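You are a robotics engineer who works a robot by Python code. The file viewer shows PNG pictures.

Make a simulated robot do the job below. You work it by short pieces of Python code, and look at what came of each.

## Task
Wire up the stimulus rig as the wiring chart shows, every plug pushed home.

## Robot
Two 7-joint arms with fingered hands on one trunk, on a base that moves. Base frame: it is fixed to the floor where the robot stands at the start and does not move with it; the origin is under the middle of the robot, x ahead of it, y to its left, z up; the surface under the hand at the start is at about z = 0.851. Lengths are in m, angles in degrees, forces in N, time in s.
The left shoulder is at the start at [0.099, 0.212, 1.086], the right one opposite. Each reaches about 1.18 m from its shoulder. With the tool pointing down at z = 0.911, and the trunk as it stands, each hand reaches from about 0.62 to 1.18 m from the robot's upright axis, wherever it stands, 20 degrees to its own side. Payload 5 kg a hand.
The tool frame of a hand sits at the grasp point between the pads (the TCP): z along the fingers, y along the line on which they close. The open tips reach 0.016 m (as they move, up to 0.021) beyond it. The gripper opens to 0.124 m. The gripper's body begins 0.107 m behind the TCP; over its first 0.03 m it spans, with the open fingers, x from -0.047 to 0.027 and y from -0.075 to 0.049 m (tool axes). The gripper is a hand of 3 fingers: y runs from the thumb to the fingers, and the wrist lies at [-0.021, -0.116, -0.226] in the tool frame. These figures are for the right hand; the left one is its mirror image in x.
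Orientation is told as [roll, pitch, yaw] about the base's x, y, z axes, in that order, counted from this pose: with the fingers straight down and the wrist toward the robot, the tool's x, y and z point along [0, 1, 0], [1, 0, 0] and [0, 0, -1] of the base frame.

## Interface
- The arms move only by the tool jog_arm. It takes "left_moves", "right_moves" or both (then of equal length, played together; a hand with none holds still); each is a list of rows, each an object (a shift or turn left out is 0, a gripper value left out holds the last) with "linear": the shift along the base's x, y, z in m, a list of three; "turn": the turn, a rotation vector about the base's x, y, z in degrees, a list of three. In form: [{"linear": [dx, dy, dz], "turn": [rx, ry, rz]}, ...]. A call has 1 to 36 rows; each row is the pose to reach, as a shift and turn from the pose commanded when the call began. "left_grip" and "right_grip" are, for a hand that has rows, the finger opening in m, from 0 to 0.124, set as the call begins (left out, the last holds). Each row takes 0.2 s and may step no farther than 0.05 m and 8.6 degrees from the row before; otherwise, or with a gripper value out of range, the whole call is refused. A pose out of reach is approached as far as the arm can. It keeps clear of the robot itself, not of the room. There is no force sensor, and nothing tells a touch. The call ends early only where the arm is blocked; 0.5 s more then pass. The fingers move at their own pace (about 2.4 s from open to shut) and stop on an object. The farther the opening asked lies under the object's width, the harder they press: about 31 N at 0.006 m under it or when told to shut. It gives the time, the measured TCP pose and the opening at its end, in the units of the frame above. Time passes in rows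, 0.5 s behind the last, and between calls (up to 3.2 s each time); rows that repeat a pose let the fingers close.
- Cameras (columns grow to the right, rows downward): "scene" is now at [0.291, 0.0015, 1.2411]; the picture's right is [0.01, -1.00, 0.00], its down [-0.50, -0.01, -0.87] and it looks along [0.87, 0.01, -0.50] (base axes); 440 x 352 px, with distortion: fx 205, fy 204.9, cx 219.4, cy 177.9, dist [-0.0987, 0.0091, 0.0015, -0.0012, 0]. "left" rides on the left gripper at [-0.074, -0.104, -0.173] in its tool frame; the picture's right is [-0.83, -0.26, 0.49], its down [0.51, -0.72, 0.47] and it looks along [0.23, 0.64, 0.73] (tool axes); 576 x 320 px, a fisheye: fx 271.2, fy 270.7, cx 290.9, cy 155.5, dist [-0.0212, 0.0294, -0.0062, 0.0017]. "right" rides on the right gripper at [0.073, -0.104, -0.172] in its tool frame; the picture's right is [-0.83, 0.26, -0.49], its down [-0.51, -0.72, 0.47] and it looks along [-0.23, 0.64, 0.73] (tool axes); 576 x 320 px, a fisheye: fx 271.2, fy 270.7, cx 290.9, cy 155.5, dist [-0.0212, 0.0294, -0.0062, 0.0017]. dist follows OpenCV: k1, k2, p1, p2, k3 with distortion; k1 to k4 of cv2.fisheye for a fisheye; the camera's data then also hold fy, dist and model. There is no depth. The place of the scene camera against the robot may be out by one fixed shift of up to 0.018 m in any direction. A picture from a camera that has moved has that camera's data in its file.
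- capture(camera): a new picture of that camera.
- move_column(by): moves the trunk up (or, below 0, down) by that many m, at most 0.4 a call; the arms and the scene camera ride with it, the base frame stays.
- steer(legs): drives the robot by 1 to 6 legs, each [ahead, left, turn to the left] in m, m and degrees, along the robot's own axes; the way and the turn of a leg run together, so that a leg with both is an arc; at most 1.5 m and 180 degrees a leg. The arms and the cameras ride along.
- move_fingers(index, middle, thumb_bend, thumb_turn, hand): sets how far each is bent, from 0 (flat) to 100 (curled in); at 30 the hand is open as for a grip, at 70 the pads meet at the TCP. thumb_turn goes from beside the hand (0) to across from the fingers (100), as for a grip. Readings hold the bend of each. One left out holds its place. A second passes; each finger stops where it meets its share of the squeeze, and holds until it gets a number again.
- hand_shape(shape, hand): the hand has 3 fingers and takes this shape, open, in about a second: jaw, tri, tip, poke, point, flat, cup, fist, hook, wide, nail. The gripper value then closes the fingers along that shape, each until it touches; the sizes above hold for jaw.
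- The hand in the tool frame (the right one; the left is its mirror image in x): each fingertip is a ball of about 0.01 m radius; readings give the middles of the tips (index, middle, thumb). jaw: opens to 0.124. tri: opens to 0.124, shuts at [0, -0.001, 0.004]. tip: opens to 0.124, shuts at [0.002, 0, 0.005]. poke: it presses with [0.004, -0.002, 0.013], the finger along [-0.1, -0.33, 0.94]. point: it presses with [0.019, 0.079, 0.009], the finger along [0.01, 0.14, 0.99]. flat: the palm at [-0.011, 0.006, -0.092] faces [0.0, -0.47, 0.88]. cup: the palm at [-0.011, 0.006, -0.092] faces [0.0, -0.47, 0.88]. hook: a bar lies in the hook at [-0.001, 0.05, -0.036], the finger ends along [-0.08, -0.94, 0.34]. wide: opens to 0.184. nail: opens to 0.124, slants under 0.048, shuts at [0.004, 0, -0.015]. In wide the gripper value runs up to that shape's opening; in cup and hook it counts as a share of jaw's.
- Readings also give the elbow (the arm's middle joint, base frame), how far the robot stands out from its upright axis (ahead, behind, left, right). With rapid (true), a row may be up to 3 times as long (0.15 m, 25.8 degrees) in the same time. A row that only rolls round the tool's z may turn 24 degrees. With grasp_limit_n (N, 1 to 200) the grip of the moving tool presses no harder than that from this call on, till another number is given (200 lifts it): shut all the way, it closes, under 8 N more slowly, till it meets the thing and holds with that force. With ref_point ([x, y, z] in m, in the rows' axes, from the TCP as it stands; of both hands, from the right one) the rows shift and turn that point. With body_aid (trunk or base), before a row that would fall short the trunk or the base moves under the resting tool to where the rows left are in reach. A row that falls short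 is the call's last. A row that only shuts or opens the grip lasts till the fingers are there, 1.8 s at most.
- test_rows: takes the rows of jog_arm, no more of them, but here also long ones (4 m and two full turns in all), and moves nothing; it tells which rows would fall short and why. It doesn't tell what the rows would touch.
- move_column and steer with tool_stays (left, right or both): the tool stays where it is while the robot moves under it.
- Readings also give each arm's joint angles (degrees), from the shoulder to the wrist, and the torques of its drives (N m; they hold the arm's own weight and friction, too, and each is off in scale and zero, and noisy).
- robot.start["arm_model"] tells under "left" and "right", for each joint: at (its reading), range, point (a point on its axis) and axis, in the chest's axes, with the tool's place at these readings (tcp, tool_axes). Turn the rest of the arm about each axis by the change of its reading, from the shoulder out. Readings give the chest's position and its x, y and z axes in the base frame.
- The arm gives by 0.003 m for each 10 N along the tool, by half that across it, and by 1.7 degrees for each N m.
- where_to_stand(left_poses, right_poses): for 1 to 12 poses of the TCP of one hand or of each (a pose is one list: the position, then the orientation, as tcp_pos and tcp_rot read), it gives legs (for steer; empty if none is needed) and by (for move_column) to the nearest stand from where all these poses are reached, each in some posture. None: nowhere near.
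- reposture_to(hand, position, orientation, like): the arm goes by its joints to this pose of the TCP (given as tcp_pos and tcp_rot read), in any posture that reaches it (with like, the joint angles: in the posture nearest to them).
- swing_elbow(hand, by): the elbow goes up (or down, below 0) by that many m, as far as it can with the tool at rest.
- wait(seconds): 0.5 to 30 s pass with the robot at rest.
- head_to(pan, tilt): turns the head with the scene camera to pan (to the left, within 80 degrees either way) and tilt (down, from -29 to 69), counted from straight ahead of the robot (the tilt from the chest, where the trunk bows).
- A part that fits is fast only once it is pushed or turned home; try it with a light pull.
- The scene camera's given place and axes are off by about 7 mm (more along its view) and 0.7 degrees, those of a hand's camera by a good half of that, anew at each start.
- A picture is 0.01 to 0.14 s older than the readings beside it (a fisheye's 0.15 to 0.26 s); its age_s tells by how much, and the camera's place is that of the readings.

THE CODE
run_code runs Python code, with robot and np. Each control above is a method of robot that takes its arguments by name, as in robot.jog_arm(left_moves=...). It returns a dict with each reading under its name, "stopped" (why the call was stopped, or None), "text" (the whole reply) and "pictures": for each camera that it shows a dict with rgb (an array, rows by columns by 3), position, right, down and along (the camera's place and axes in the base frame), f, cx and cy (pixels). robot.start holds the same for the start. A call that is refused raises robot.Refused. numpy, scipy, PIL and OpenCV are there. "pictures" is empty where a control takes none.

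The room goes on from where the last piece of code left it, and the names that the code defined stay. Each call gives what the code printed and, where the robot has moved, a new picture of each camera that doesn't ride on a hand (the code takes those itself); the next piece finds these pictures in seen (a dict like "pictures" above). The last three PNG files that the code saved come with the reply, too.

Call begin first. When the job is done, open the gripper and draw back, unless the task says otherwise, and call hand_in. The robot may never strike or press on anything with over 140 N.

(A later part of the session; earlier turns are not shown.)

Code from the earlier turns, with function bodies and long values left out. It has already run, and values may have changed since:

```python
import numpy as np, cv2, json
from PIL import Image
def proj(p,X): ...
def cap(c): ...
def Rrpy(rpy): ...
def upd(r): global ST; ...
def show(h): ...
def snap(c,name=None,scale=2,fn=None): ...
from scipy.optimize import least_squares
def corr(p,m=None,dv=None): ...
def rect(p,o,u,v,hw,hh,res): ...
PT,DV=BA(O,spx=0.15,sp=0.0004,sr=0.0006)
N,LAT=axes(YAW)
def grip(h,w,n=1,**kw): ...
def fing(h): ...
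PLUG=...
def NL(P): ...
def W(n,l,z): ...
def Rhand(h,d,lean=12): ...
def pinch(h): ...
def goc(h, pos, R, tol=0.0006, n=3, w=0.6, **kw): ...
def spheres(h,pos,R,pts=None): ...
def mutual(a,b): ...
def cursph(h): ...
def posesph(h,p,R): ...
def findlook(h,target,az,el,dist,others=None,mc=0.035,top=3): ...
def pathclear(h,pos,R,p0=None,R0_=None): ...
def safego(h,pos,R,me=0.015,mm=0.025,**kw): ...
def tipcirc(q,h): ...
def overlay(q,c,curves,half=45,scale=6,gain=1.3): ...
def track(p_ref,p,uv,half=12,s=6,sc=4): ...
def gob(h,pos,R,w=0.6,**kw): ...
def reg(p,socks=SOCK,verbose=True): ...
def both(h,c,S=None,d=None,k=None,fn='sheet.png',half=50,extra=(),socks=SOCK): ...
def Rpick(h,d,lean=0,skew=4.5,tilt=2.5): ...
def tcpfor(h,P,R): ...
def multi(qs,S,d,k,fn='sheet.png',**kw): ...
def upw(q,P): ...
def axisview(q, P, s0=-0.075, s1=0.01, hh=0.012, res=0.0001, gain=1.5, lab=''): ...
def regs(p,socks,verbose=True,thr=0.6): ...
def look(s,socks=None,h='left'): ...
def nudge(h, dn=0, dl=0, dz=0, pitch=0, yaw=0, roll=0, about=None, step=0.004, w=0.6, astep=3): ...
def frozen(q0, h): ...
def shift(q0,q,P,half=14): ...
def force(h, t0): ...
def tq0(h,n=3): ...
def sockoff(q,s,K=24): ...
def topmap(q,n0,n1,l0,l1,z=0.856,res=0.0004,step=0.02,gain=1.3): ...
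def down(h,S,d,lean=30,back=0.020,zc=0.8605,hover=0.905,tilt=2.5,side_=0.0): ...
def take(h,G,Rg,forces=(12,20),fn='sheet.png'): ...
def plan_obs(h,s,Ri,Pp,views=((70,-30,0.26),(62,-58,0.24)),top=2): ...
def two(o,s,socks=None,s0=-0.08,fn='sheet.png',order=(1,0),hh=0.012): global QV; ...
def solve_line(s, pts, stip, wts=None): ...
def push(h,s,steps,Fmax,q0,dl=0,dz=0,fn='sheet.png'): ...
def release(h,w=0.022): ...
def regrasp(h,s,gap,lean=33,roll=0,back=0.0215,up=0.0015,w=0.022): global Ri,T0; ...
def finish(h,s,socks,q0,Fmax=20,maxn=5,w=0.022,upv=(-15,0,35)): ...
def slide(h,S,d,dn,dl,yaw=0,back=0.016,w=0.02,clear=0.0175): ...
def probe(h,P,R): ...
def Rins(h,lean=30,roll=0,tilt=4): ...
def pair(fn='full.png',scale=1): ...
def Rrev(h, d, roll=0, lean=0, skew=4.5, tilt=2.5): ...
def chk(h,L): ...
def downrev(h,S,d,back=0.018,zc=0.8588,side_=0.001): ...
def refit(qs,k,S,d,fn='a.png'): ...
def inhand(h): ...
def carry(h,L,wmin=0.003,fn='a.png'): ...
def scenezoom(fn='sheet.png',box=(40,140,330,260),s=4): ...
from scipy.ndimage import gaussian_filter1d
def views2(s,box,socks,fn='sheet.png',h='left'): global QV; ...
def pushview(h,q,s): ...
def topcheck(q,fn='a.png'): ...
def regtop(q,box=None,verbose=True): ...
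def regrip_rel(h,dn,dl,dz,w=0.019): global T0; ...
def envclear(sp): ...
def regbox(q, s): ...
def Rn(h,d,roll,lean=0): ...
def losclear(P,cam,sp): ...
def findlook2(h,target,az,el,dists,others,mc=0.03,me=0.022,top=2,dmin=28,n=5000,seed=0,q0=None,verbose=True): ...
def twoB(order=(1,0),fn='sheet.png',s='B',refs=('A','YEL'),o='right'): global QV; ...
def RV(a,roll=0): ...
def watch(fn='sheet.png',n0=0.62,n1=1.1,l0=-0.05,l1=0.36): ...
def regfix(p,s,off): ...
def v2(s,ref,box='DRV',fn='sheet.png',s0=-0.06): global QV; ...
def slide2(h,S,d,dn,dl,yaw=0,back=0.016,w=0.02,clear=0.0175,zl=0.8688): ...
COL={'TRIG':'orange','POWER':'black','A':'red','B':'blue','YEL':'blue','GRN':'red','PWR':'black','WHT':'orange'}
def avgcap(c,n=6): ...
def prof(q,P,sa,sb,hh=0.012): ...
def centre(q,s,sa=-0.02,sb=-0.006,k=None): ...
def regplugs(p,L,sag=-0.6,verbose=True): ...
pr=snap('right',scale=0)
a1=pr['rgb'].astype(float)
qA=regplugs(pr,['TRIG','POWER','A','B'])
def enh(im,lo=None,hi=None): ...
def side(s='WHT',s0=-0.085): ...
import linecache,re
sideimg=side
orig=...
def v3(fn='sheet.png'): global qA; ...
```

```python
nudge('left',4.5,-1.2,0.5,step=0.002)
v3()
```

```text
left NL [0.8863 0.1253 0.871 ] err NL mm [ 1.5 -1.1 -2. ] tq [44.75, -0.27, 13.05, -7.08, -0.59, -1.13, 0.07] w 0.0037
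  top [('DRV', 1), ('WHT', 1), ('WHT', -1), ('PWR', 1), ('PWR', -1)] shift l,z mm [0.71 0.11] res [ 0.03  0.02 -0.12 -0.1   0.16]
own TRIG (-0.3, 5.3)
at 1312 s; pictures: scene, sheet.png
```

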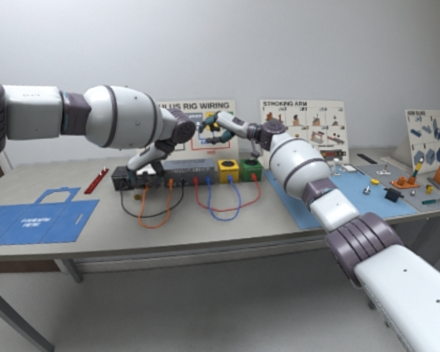

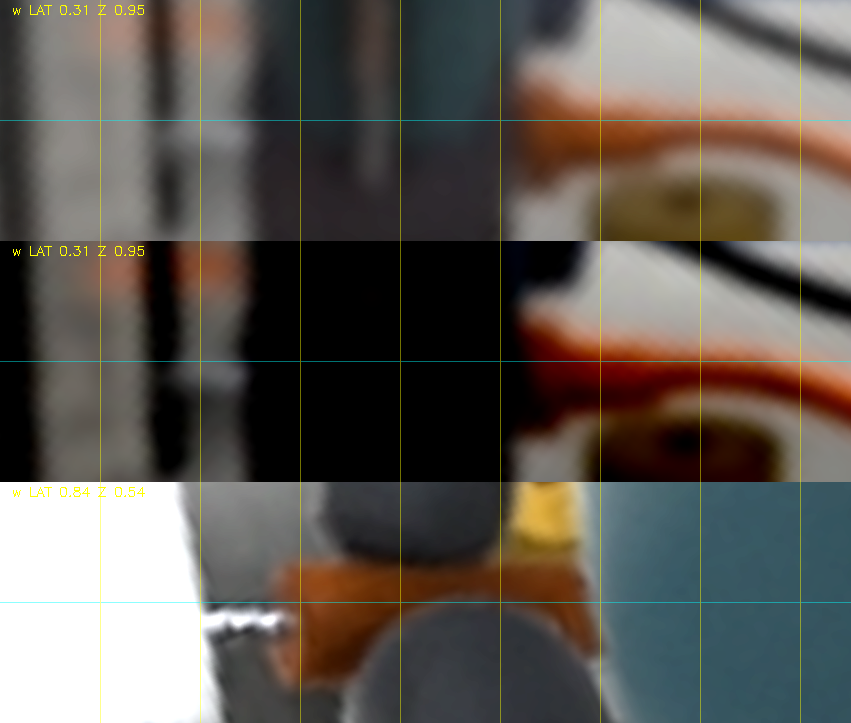

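```python
nudge('left',-5,1.1,1.5,step=0.002,w=0.5)
nudge('left',5,0,0,step=0.0015)
v3()
```

```text
left NL [0.8821 0.1274 0.8735] err NL mm [ 2.3 -0.1 -1. ] tq [44.29, -0.59, 13.31, -7.42, -0.55, -1.15, 0.03] w 0.0037
left NL [0.8876 0.128  0.8731] err NL mm [ 2.7  0.5 -1.4] tq [44.64, -0.31, 13.03, -7.24, -0.58, -1.13, 0.09] w 0.0037
  top [('DRV', 1), ('WHT', 1), ('WHT', -1), ('PWR', 1), ('PWR', -1)] shift l,z mm [0.91 0.62] res [ 0.12 -0.18 -0.01  0.15 -0.08]
own TRIG (-3.0, 5.5)
at 1315 s; pictures: scene, sheet.png
```

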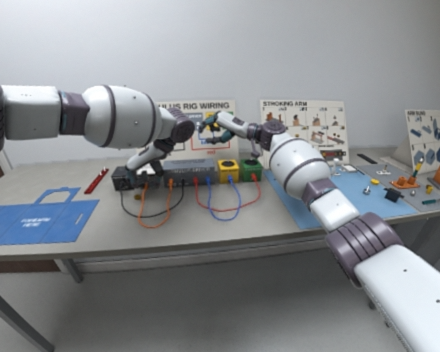

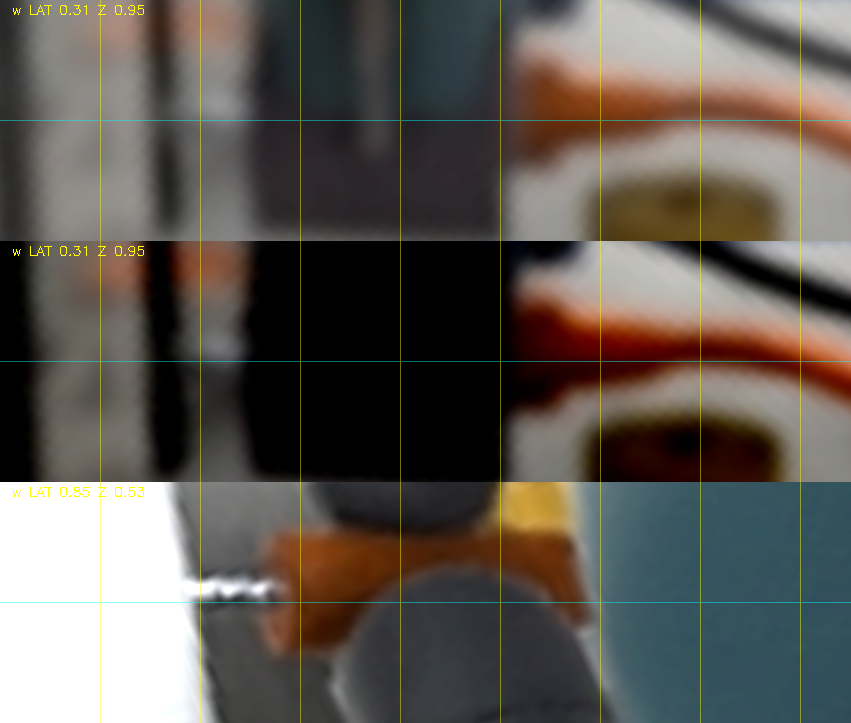

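```python
nudge('left',1.5,-0.5,-0.3,step=0.001)
v3()
```

```text
left NL [0.8883 0.126  0.874 ] err NL mm [ 1.9 -1.  -0.2] tq [44.66, -0.22, 13.05, -7.04, -0.6, -1.13, 0.08] w 0.0037
  top [('DRV', 1), ('WHT', 1), ('WHT', -1), ('PWR', 1), ('PWR', -1)] shift l,z mm [0.24 1.26] res [ 0.07  0.01 -0.08 -0.01  0.01]
own TRIG (-0.2, 5.2)
at 1317 s; pictures: scene, sheet.png
```

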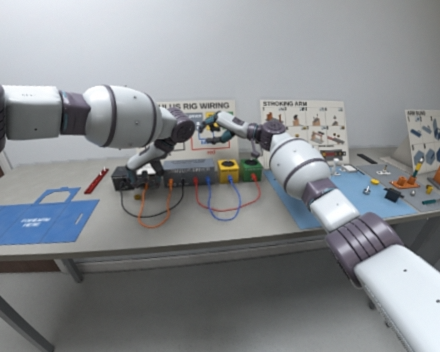

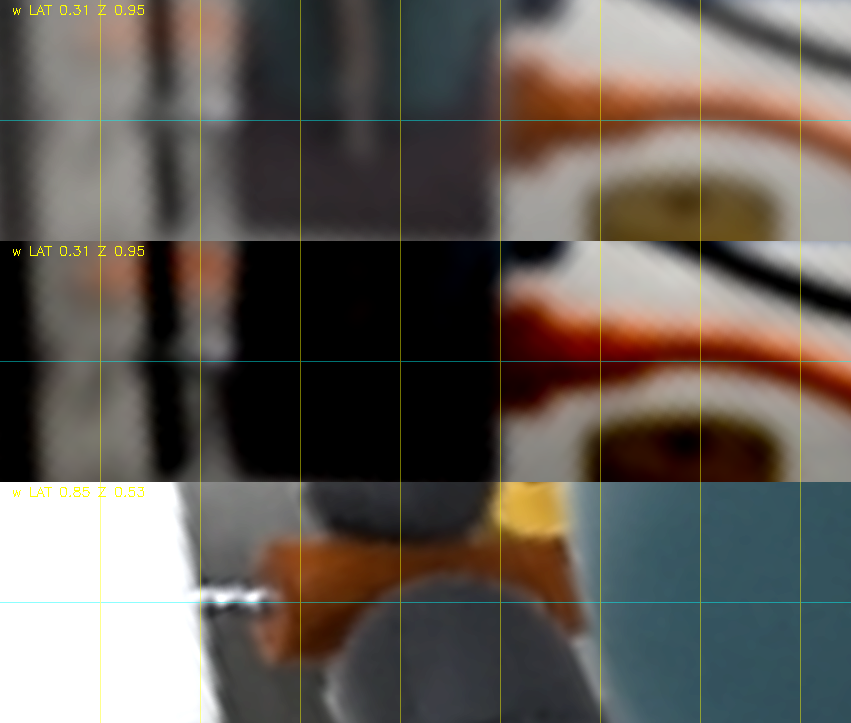

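```python
T0=tq0('left'); BOX='WHT'
push('left','WHT',[1.5,1.5,1.5,1.5,1.5,1.5],3.0,qA,dl=0.0,dz=-0.3)
```

```text
left NL [0.8919 0.1268 0.874 ] err NL mm [ 4.1 -0.2  0.1] tq [44.74, -0.32, 13.0, -7.07, -0.6, -1.1, 0.07] w 0.0037
   F [-0.   0.2 -0.1]
left NL [0.8925 0.128  0.8741] err NL mm [3.2 1.  0.2] tq [44.67, -0.14, 13.03, -7.1, -0.6, -1.1, 0.08] w 0.0038
   F [-0.   0.2 -0.2]
left NL [0.8924 0.1266 0.8729] err NL mm [ 1.5 -0.4 -1. ] tq [44.76, -0.93, 13.04, -7.02, -0.56, -1.04, 0.05] w 0.0035
   F [-0.  -0.3 -0.1]
left NL [0.8938 0.1268 0.8732] err NL mm [ 1.4 -0.2 -0.7] tq [45.0, -0.64, 13.05, -7.11, -0.68, -0.84, 0.08] w 0.0035
   F [ 0.9 -0.4 -0.4]
left NL [0.896  0.1265 0.874 ] err NL mm [ 2.2 -0.5  0.1] tq [45.08, -0.51, 13.17, -7.01, -0.67, -0.71, 0.07] w 0.0035
   F [ 1.2 -0.7 -0.6]
left NL [0.8973 0.1263 0.8746] err NL mm [ 2.  -0.7  0.7] tq [45.63, -0.58, 13.23, -7.9, -1.13, -0.28, 0.15] w 0.0035
   F [ 3.9 -0.8 -0.7]
at 1326 s; pictures: scene, sheet.png
```

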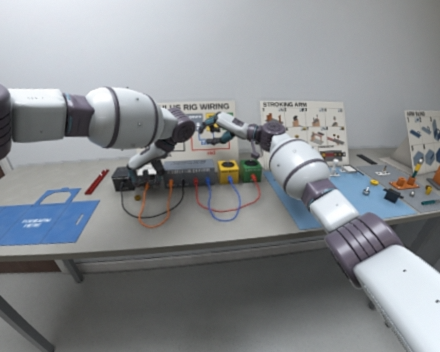

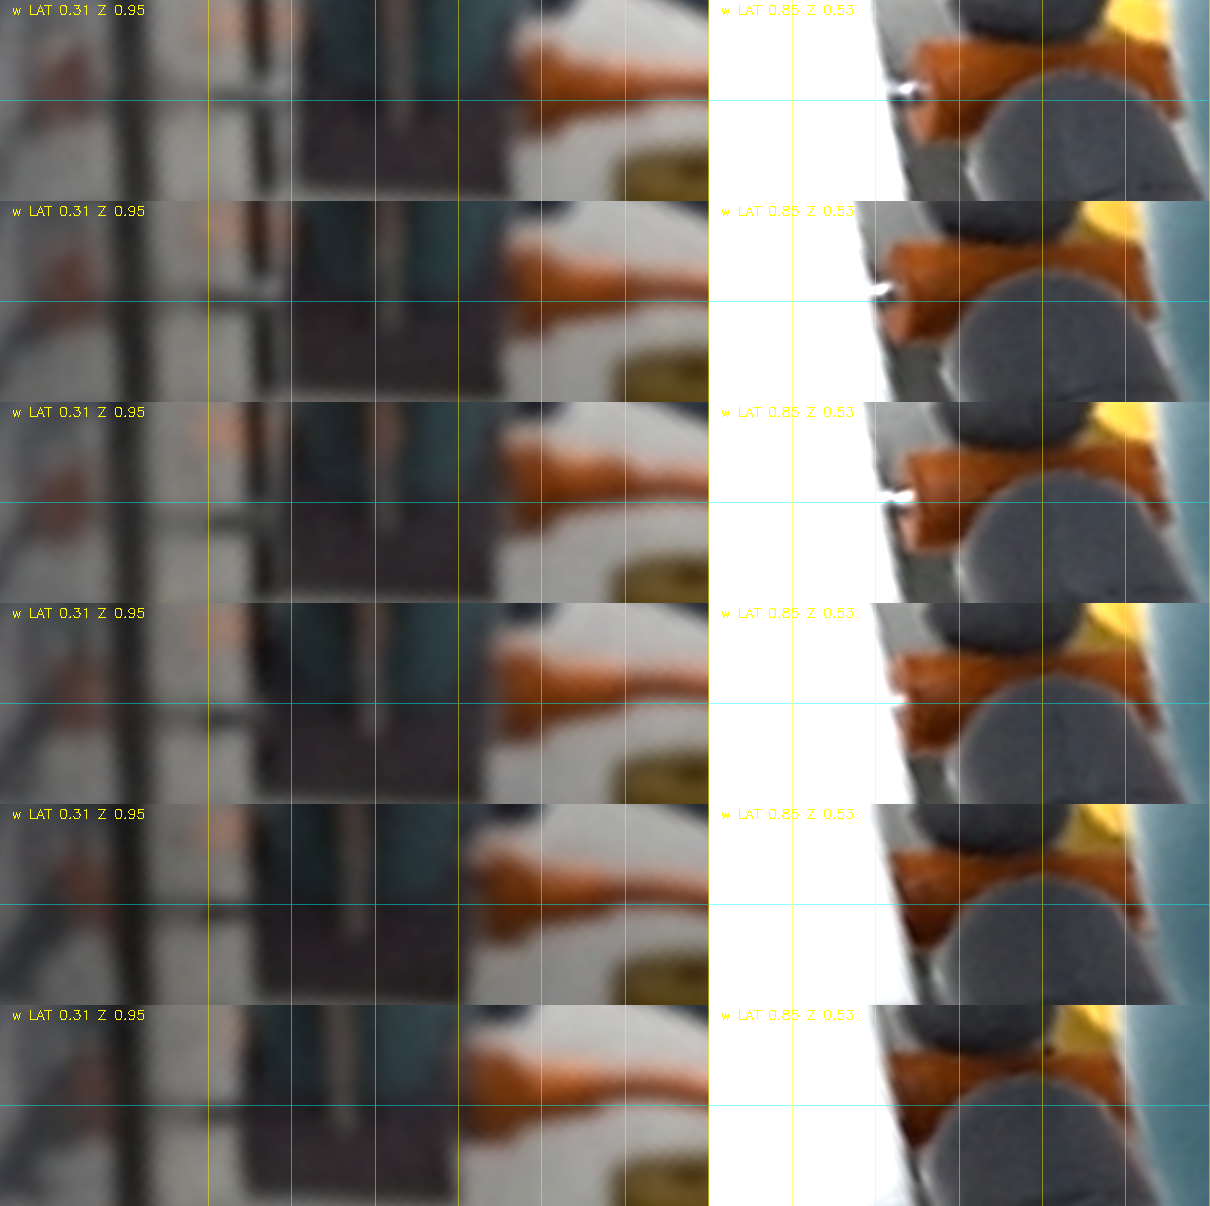

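```python
grip('left',0.0,2,grasp_limit_n=13); upd(robot.wait(seconds=1)); fing('left')
push('left','WHT',[0.5,1.5,1.5],6.5,qA,dl=0.2,dz=-1.3)
```

```text
left nail w 0.0039 bend [75.0, 100.0, 50.0, 100.0] tips [[-0.0057, 0.0108, -0.0142], [0.0124, -0.0028, -0.0706], [-0.003, -0.0141, -0.0173]]
left NL [0.8966 0.1267 0.8745] err NL mm [ 0.7 -0.5  1.9] tq [44.97, -0.76, 13.02, -7.78, -1.11, -0.27, 0.18] w 0.004
   F [ 3.9 -0.7 -1.2]
left NL [0.8978 0.126  0.8744] err NL mm [ 0.4 -1.3  1.8] tq [45.25, -0.37, 12.97, -8.0, -1.16, -0.3, 0.19] w 0.004
   F [ 4.  -0.4 -1.1]
left NL [0.8985 0.1264 0.8731] err NL mm [-0.4 -0.8  0.5] tq [46.06, -0.59, 13.47, -8.48, -1.44, 0.14, 0.25] w 0.004
   F [ 6.  -1.2 -0.8]
at 1331 s; pictures: scene, sheet.png
```

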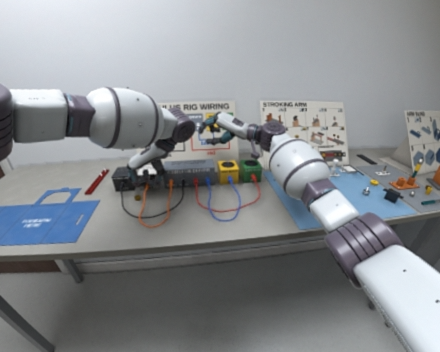

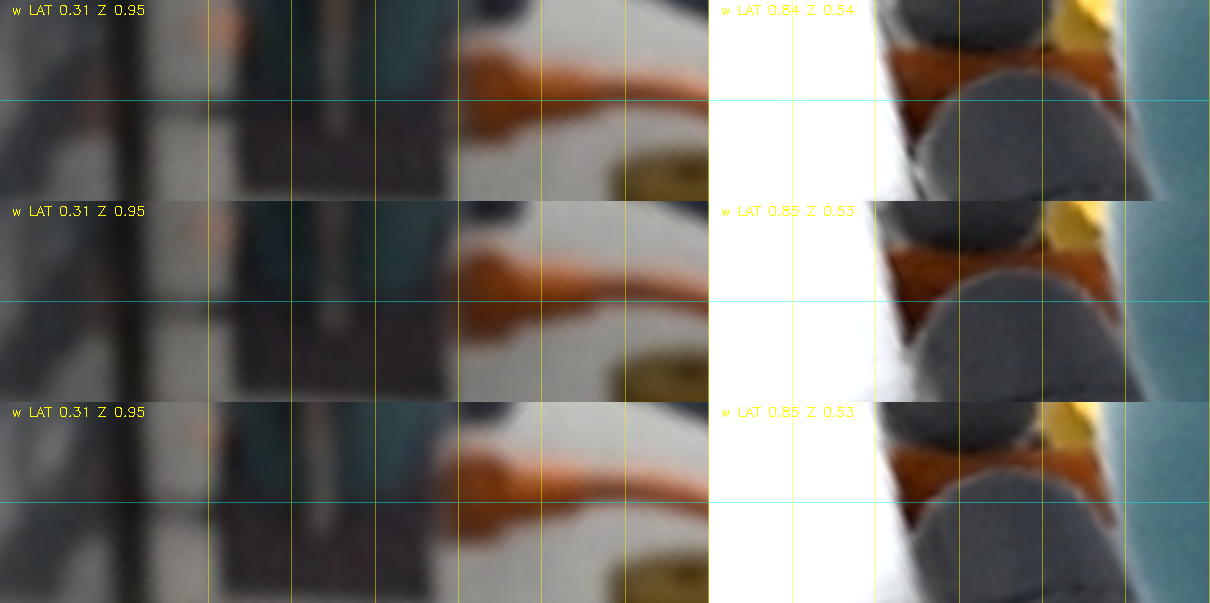

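```python
regrip_rel('left',-6,0,-3.8)
im0=pushview('left',frozen(qA,'right'),'WHT')
grip('left',0.0,3,grasp_limit_n=8); upd(robot.wait(seconds=1)); fing('left'); print(force('left',T0))
im1=pushview('left',frozen(qA,'right'),'WHT')
grip('left',0.0,3,grasp_limit_n=30); upd(robot.wait(seconds=1)); fing('left'); print(force('left',T0))
im2=pushview('left',frozen(qA,'right'),'WHT')
Image.fromarray(np.vstack([im0,im1,im2])).save('sheet.png')
```

```text
left NL [0.8985 0.1261 0.873 ] err NL mm [ 1.7 -1.1  0.4] tq [43.97, -1.11, 12.62, -6.54, -0.25, -1.34, -0.04] w 0.0042
left nail w 0.0191 bend [72.0, 93.0, 50.0, 100.0] tips [[-0.0051, 0.0199, -0.0134], [0.0128, -0.0053, -0.0565], [-0.0023, -0.0214, -0.0165]]
left NL [0.8936 0.1267 0.8689] err NL mm [ 2.9 -0.5  0.1] tq [44.6, -1.15, 13.07, -6.97, -0.61, -1.12, 0.09] w 0.0191
left nail w 0.0056 bend [74.0, 100.0, 50.0, 100.0] tips [[-0.0066, 0.0113, -0.0136], [0.0132, -0.0035, -0.0707], [-0.0029, -0.0152, -0.0176]]
[ 0.5 -0.6  0. ]
left nail w 0.0032 bend [75.0, 100.0, 50.0, 100.0] tips [[-0.0066, 0.0113, -0.0136], [0.0132, -0.0035, -0.0707], [-0.0035, -0.0125, -0.0172]]
[-0.3 -0.4 -0.8]
at 1343 s; pictures: scene, sheet.png
```

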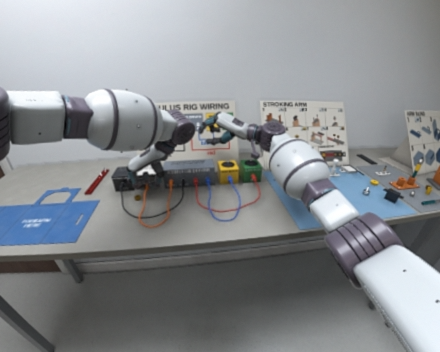

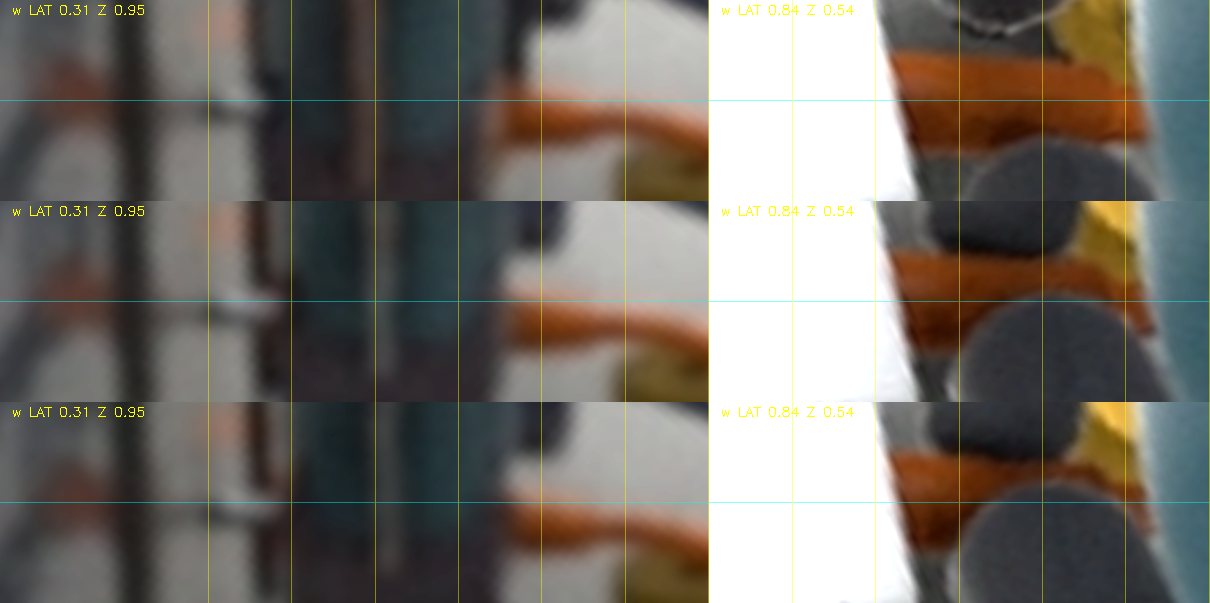

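```python
push('left','WHT',[2,2,2,2,2,1.5],16,qA,dl=0.2,dz=1.5)
```

```text
left NL [0.8938 0.1272 0.8707] err NL mm [ 1.  -0.2  0.4] tq [45.34, -0.75, 13.61, -7.36, -1.01, -0.44, 0.16] w 0.003
   F [ 3.1 -1.  -0.3]
left NL [0.8962 0.1281 0.8695] err NL mm [ 1.4  0.7 -0.8] tq [45.79, -0.94, 13.52, -7.79, -1.2, -0.21, 0.18] w 0.0028
   F [ 4.4 -1.1 -0.4]
left NL [0.8971 0.1269 0.8695] err NL mm [ 0.3 -0.5 -0.8] tq [46.87, -0.48, 13.7, -8.78, -1.85, 0.49, 0.3] w 0.0028
   F [ 8.3 -1.4 -0.7]
left NL [0.8973 0.1263 0.871 ] err NL mm [-1.4 -1.1  0.7] tq [47.43, -0.68, 13.92, -9.88, -2.38, 1.02, 0.4] w 0.0028
   F [11.5 -1.7 -0.7]
left NL [0.8978 0.1267 0.8714] err NL mm [-3.  -0.7  1.1] tq [47.85, -0.64, 13.89, -10.27, -2.62, 1.08, 0.46] w 0.0027
   F [12.4 -1.4 -0.4]
left NL [0.9024 0.1269 0.8714] err NL mm [ 0.1 -0.5  1.1] tq [46.61, -1.35, 13.68, -9.07, -1.79, 0.69, 0.27] w 0.0027
   F [ 8.8 -2.  -1. ]
at 1351 s; pictures: scene, sheet.png
```

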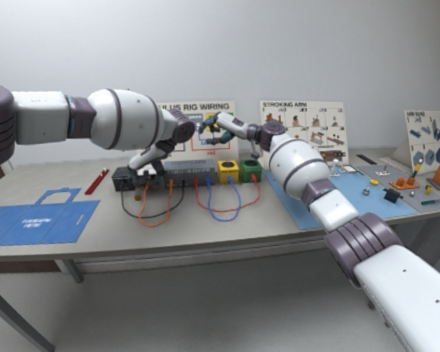

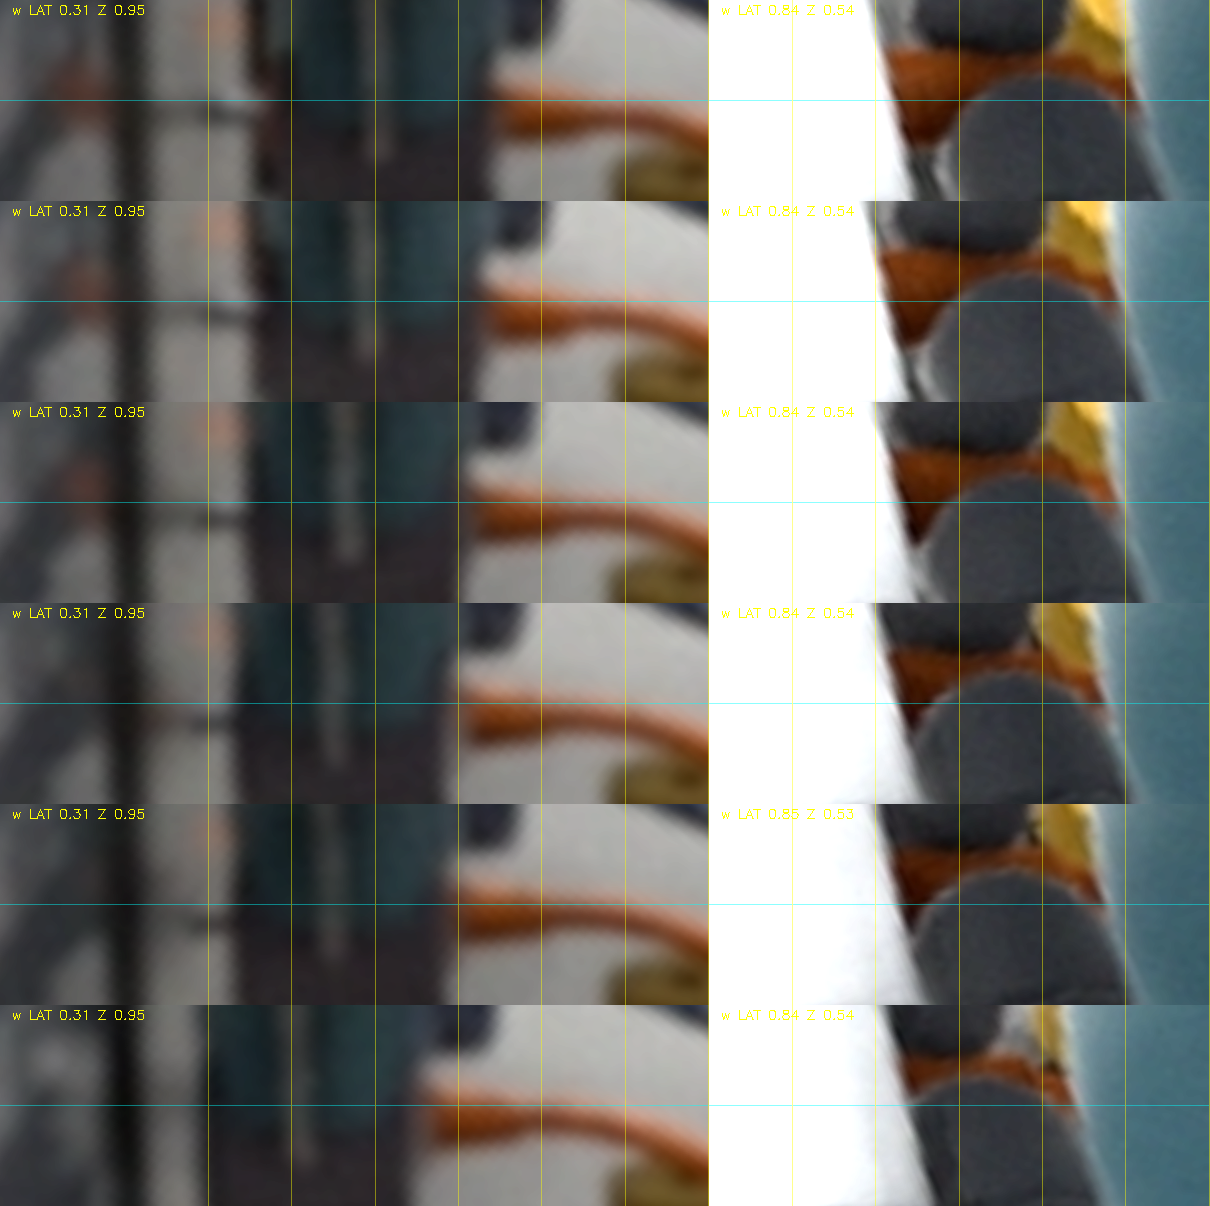

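```python
finish('left','WHT',['WHT'],qA,Fmax=17,maxn=4,w=0.02,upv=(-20,0,45))
v3('a.png')
```

```text
left NL [0.9016 0.1272 0.8719] err NL mm [-2.7 -0.2  1.6] tq [48.75, 0.17, 13.79, -11.03, -2.93, 1.23, 0.55] w 0.0027
   F [13.9 -0.8 -0.1]
left NL [0.9047 0.1274 0.8704] err NL mm [-1.6  0.   0.1] tq [46.54, 0.67, 13.01, -10.78, -2.79, 1.43, 0.35] w 0.0022
   F [14.  -0.4 -2.8]
left NL [0.9062 0.1268 0.8699] err NL mm [-2.1 -0.6 -0.4] tq [48.53, 0.58, 13.38, -11.14, -3.23, 1.87, 0.5] w 0.0021
   F [16.6 -1.1 -1.7]
left NL [0.906  0.1272 0.8723] err NL mm [-4.3 -0.2  2. ] tq [49.28, -1.11, 14.6, -11.62, -3.56, 2.76, 0.57] w 0.0023
   F [20.  -3.4 -1.5]
left NL [0.9048 0.1269 0.8719] err NL mm [-0.5 -0.5  1.6] tq [46.18, -2.99, 14.08, -8.29, -1.44, 0.84, 0.12] w 0.0023
   F [ 7.9 -3.7 -1.2]
left NL [0.9031 0.1273 0.8709] err NL mm [ 1.1 -0.1  0.6] tq [42.71, -2.32, 12.6, -5.85, 0.16, -0.89, -0.19] w 0.0026
   F [-1.8 -1.7 -2.5]
moved back mm [-2.8  0.  -1.4]
left NL [0.9047 0.1275 0.872 ] err NL mm [-0.3  0.1  1.7] tq [46.84, -0.61, 13.48, -8.86, -1.93, 0.82, 0.25] w 0.0022
   F [ 9.5 -1.7 -1.4]
left NL [0.9059 0.1272 0.8717] err NL mm [-1.1 -0.2  1.4] tq [48.4, -0.52, 13.98, -10.31, -2.87, 1.89, 0.42] w 0.002
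   F [15.4 -2.5 -1.5]
left NL [0.9045 0.1273 0.8722] err NL mm [ 2.1 -0.1  1.9] tq [43.05, -2.45, 12.84, -6.23, -0.18, -0.42, -0.13] w 0.0023
left nail w 0.0212 bend [72.0, 93.0, 50.0, 100.0] tips [[-0.0047, 0.02, -0.0136], [0.0126, -0.0036, -0.0572], [-0.0029, -0.0207, -0.0161]]
left NL [0.9008 0.1287 0.8736] err NL mm [ 1.4  1.3 -0.7] tq [44.78, -0.89, 12.85, -6.93, -0.66, -1.04, 0.05] w 0.0212
left NL [0.8823 0.1259 0.9185] err NL mm [ 2.9 -1.5 -0.8] tq [43.62, -1.67, 13.28, -7.34, -0.6, -1.06, 0.07] w 0.0212
   WHT score 0.57 [-1.51  1.28]
  top [('DRV', 1), ('WHT', 1), ('WHT', -1), ('PWR', 1), ('PWR', -1)] shift l,z mm [1.16 0.28] res [-0.   -0.03  0.09  0.11 -0.17]
own TRIG (-0.2, 5.4)
at 1370 s; pictures: scene, sheet.png, a.png
```

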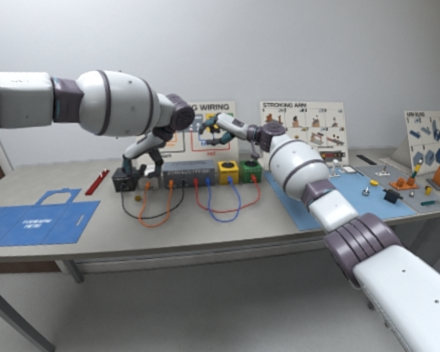

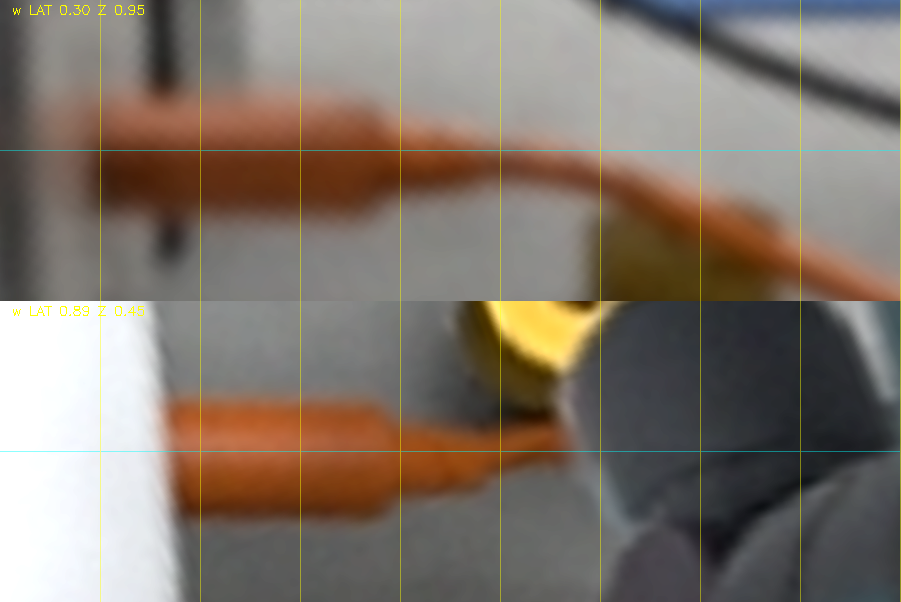

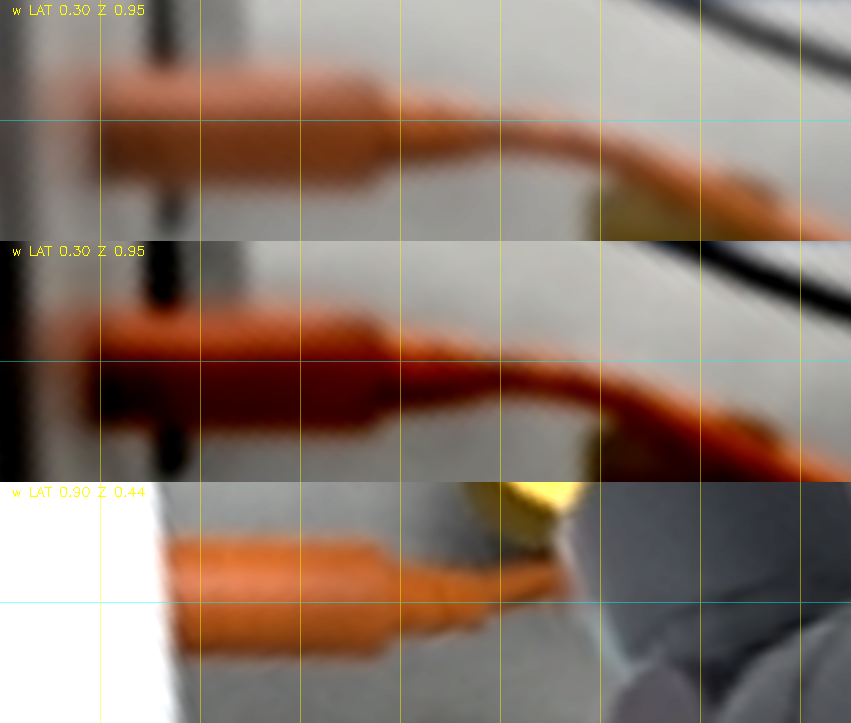

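```python
safego('left',W(0.82,0.17,0.99),RV(350),quiet=True); upd(robot.wait(seconds=1.2))
pr=snap('right',scale=0); pr['rgb']=avgcap('right',5); qA=regplugs(pr,['WHT','TRIG','POWER','A','B'])
order=['PWR','WHT','TRIG','POWER','A','B','YEL','GRN']
ims=[axisview(qA,PT[x],s0=-0.035,lab=x,gain=1.5,hh=0.01) for x in order]
Image.fromarray(np.vstack([np.hstack(ims[:3]),np.hstack(ims[3:6]),np.hstack(ims[6:]+[ims[0]*0])])).save('sheet.png')
safego('left',W(0.76,0.2,1.0),RV(300),quiet=True); safego('left',W(0.78,0.22,1.02),RV(240),quiet=True)
safego('right',W(0.93,-0.25,1.05),[-10,-40,60],quiet=True)
safego('left',W(0.98,0.24,1.03),Rrpy([0,0,-20]),quiet=True); upd(robot.wait(seconds=1.2))
po=snap('left',scale=0); po['rgb']=avgcap('left',3); qo=regtop(corr(po))
Image.fromarray(qo['rgb']).resize((1440,800),Image.LANCZOS).save('full.png')
Image.fromarray(topmap(qo,0.78,0.96,-0.30,0.26,res=0.0004,z=0.88)).save('a.png')
```

```text
WHT -0.3 5.7
   TRIG -0.4 5.6
   POWER -0.6 5.5
   A -0.3 6.8
   B -0.5 6.8
   res mm [-0.06 -0.    0.17 -0.15  0.03]
  top [('DRV', 1), ('DRV', -1), ('WHT', 1), ('WHT', -1), ('PWR', 1), ('PWR', -1)] shift l,z mm [-0.14 -0.89] res [-0.44  0.08  0.2   0.36  0.02 -0.22]
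at 1384 s; pictures: scene, sheet.png, full.png, a.png
```

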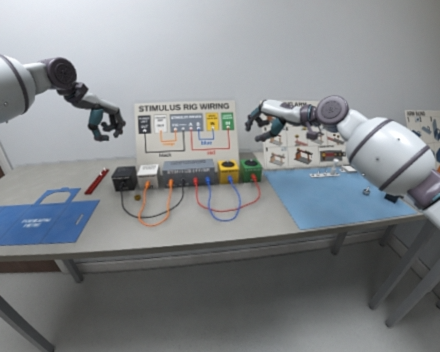

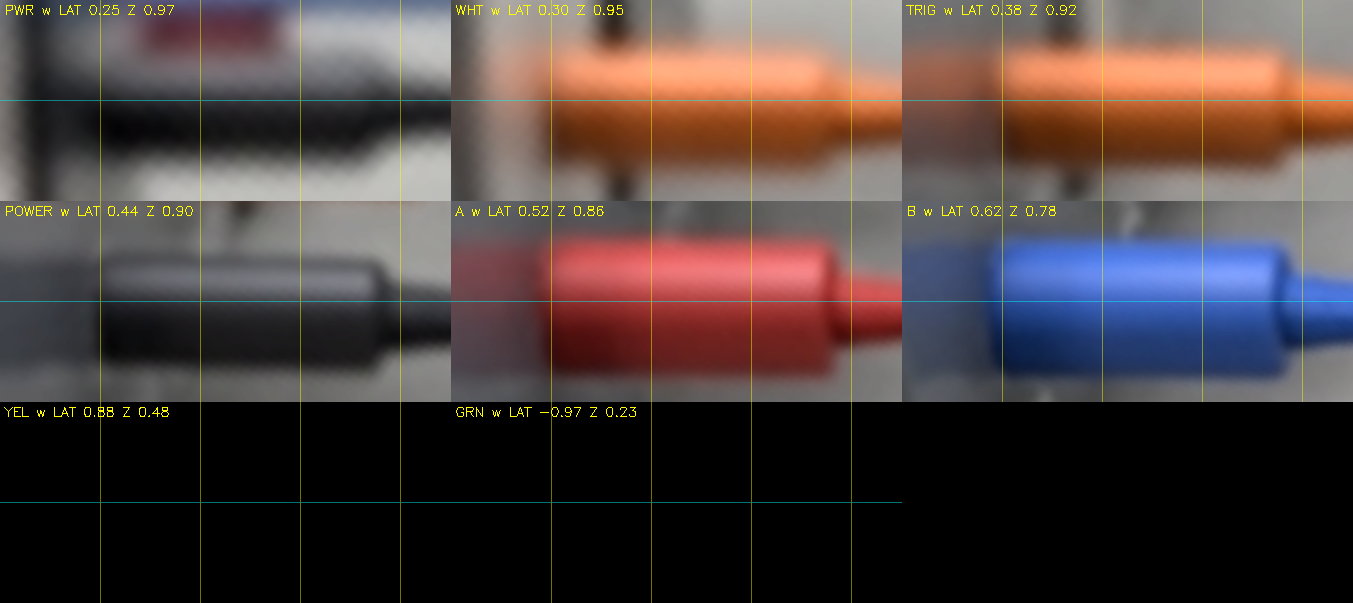

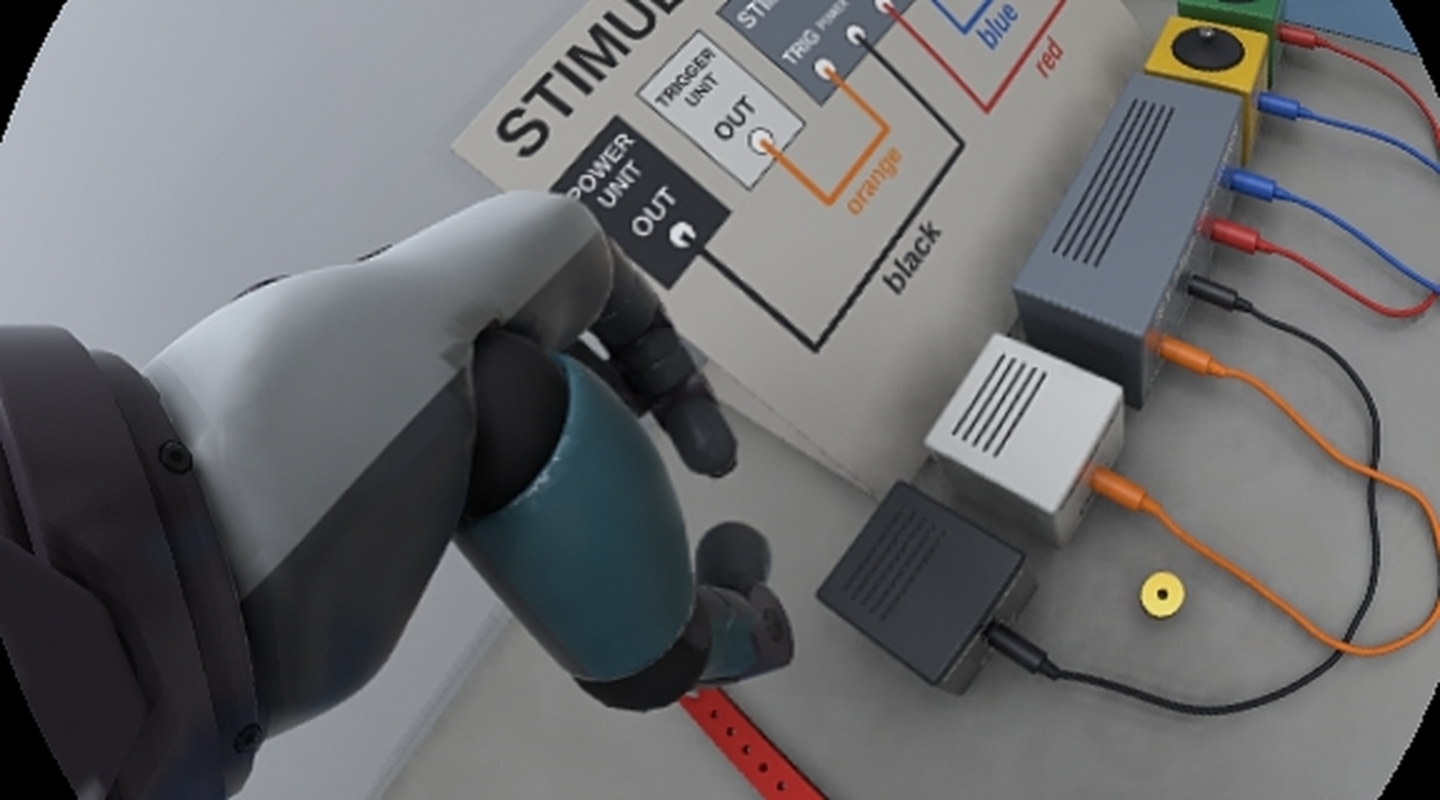

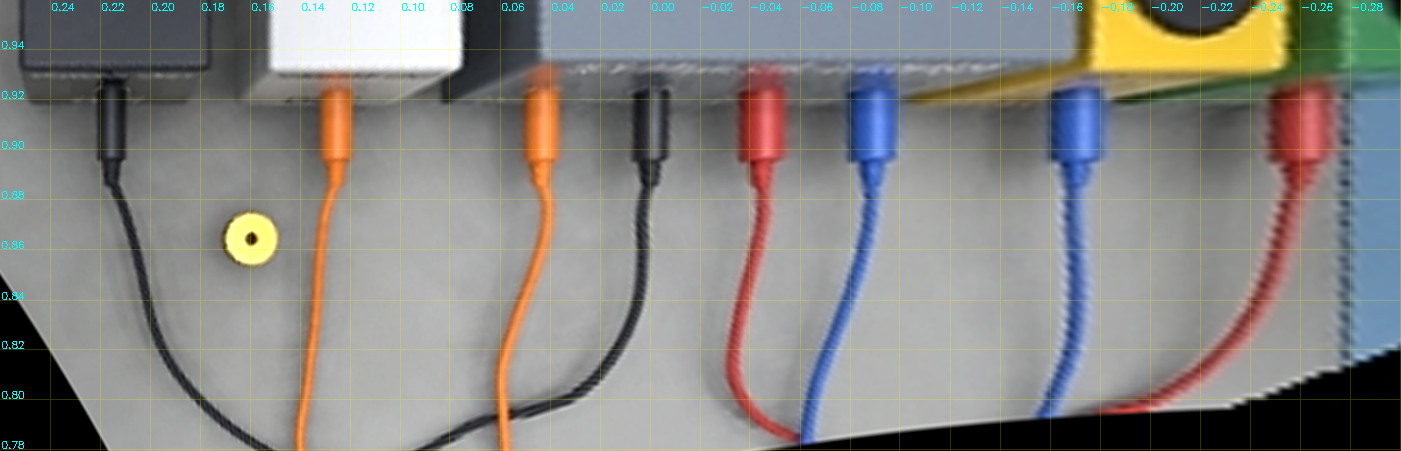

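```python
safego('right',W(0.93,-0.36,1.0),[0,-30,45],quiet=True); upd(robot.wait(seconds=1.2))
pr=snap('right',scale=0); pr['rgb']=avgcap('right',4); q=corr(pr)
Image.fromarray(np.hstack([axisview(q,PT[x],s0=-0.035,lab=x,gain=1.5,hh=0.011) for x in ('B','YEL','GRN')])).save('sheet.png')
Image.fromarray(q['rgb']).resize((1440,800),Image.LANCZOS).save('full.png')
safego('left',W(0.78,0.30,1.08),Rrpy([0,-10,-10]),quiet=True)
safego('right',W(0.72,-0.42,1.08),Rrpy([0,-10,10]),quiet=True)
for h in ('left','right'):
    upd(robot.hand_shape(shape='jaw',hand=h)); grip(h,0.1,3,grasp_limit_n=200)
upd(robot.wait(seconds=5)); show('left'); show('right')
scenezoom('a.png',box=(70,85,300,255),s=6)
```

```text
left pos [0.7285, 0.4129, 1.0781] rot [0.1, -10.1, -10.1] w 0.0984 q [149.5, 79.0, -97.8, 112.5, 80.7, -60.9, 27.4] t 1402.2
right pos [0.7744, -0.3067, 1.0784] rot [0.3, -10.0, 10.0] w 0.0986 q [118.6, 65.0, -62.2, 111.8, 68.9, -73.2, 36.2] t 1402.2
at 1402 s; pictures: scene, sheet.png, full.png, a.png
```

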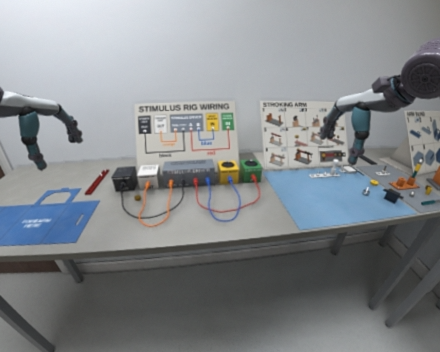

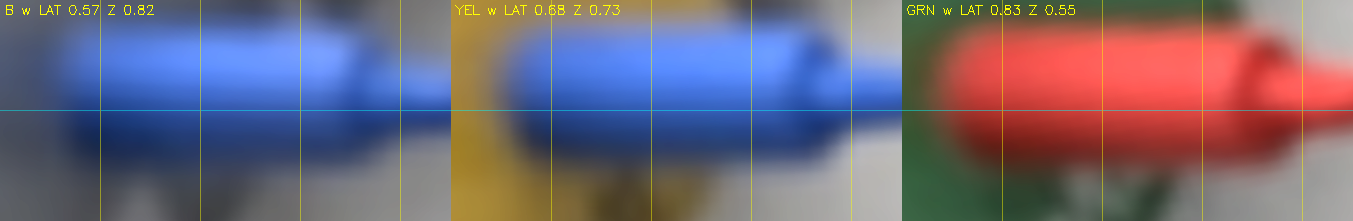

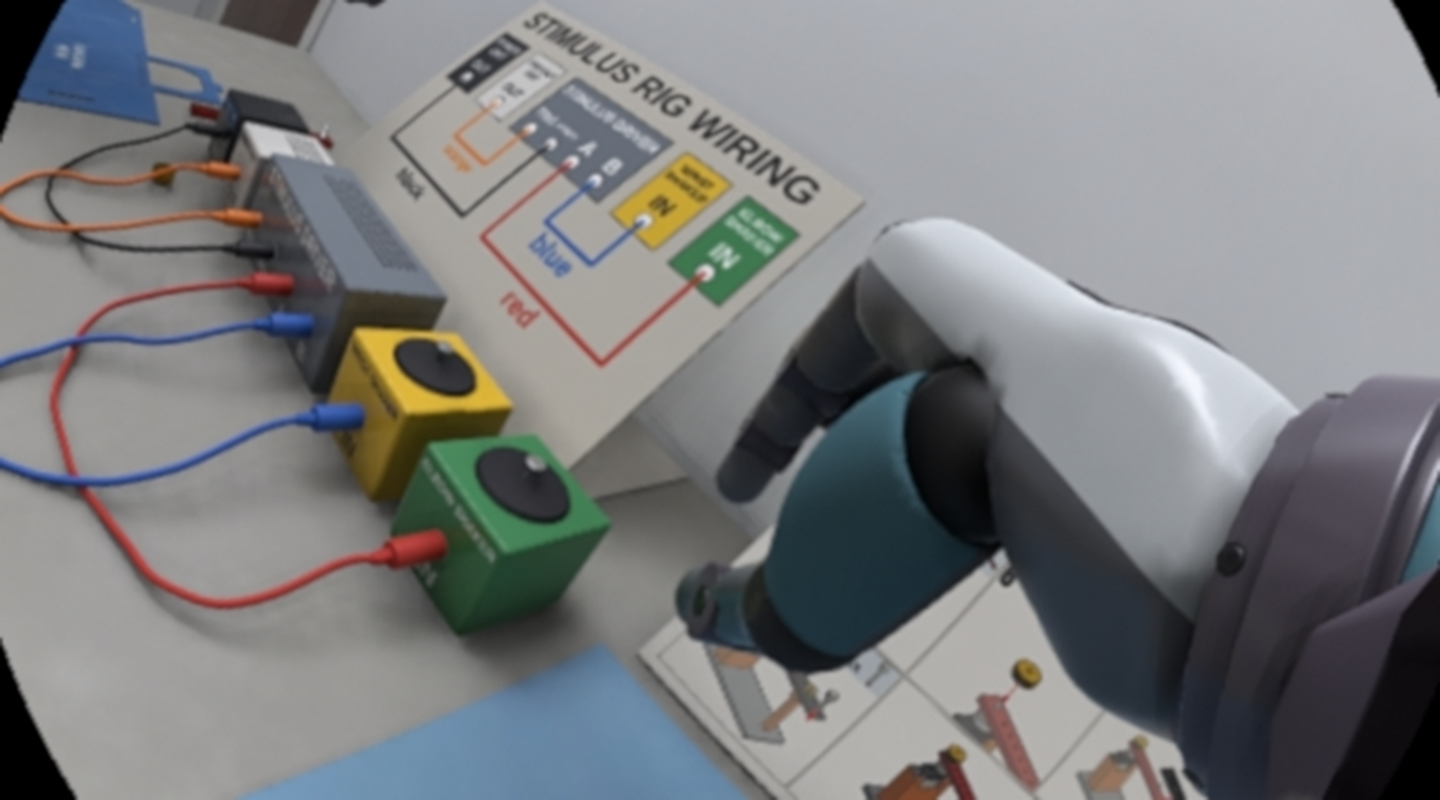

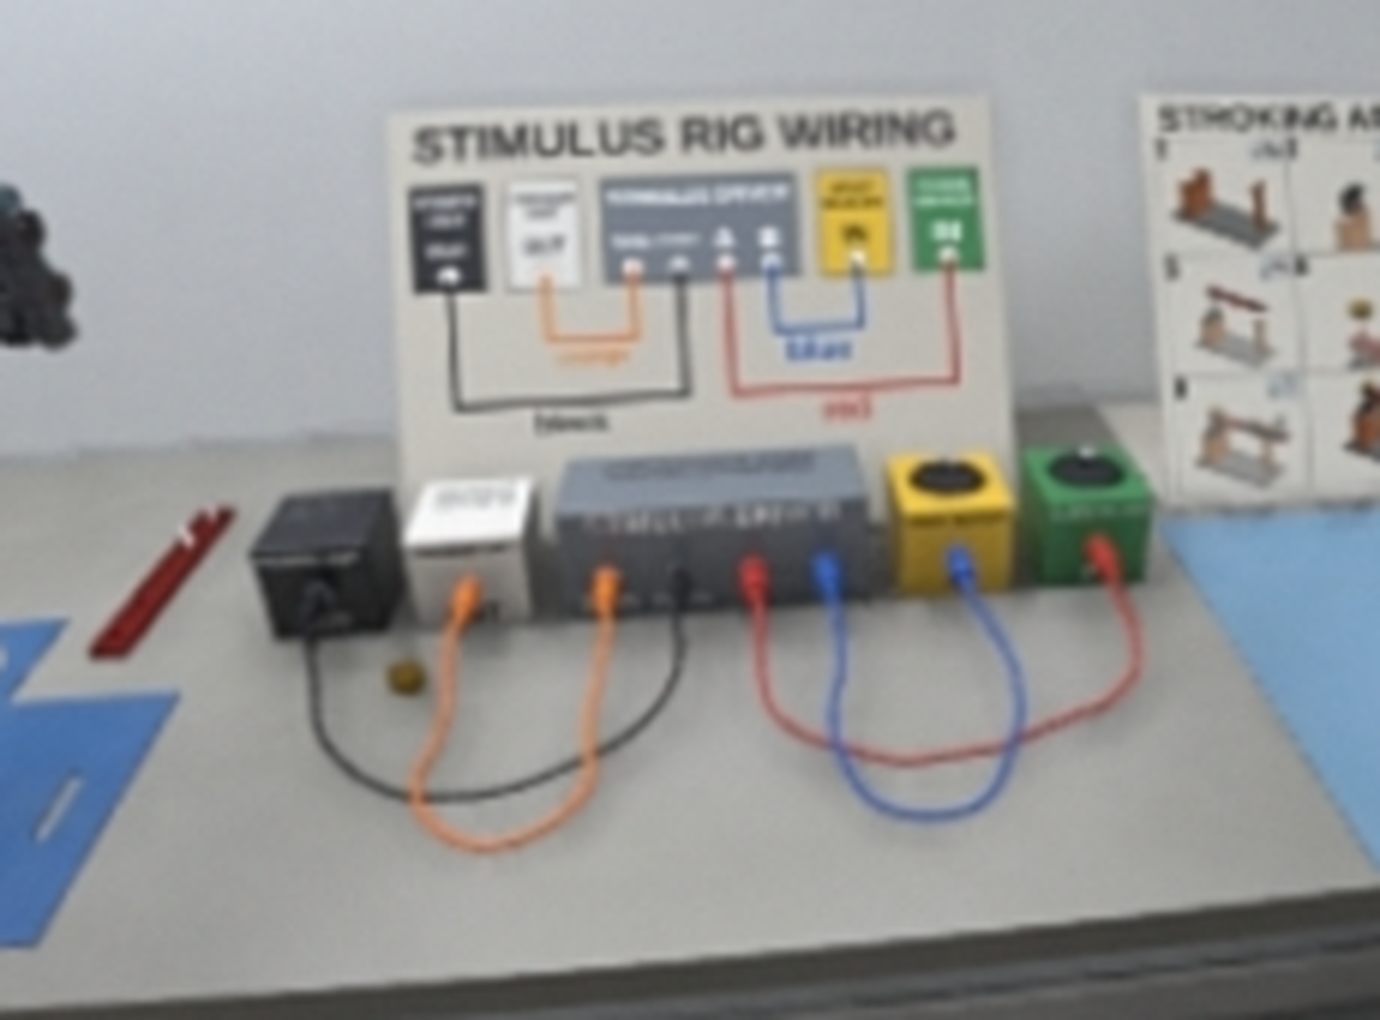

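```python
a=robot.start['pictures']['scene']; b=cap('scene')
print(np.round(np.array(a['position'])-np.array(b['position']),4),np.round(np.array(a['along'])-np.array(b['along']),4))
Image.fromarray(np.vstack([a['rgb'][90:270],b['rgb'][90:270]])).resize((1540,1260),Image.LANCZOS).save('sheet.png')
```

```text
[ 0.0094  0.     -0.037 ] [0. 0. 0.]
at 1402 s; pictures: sheet.png
```

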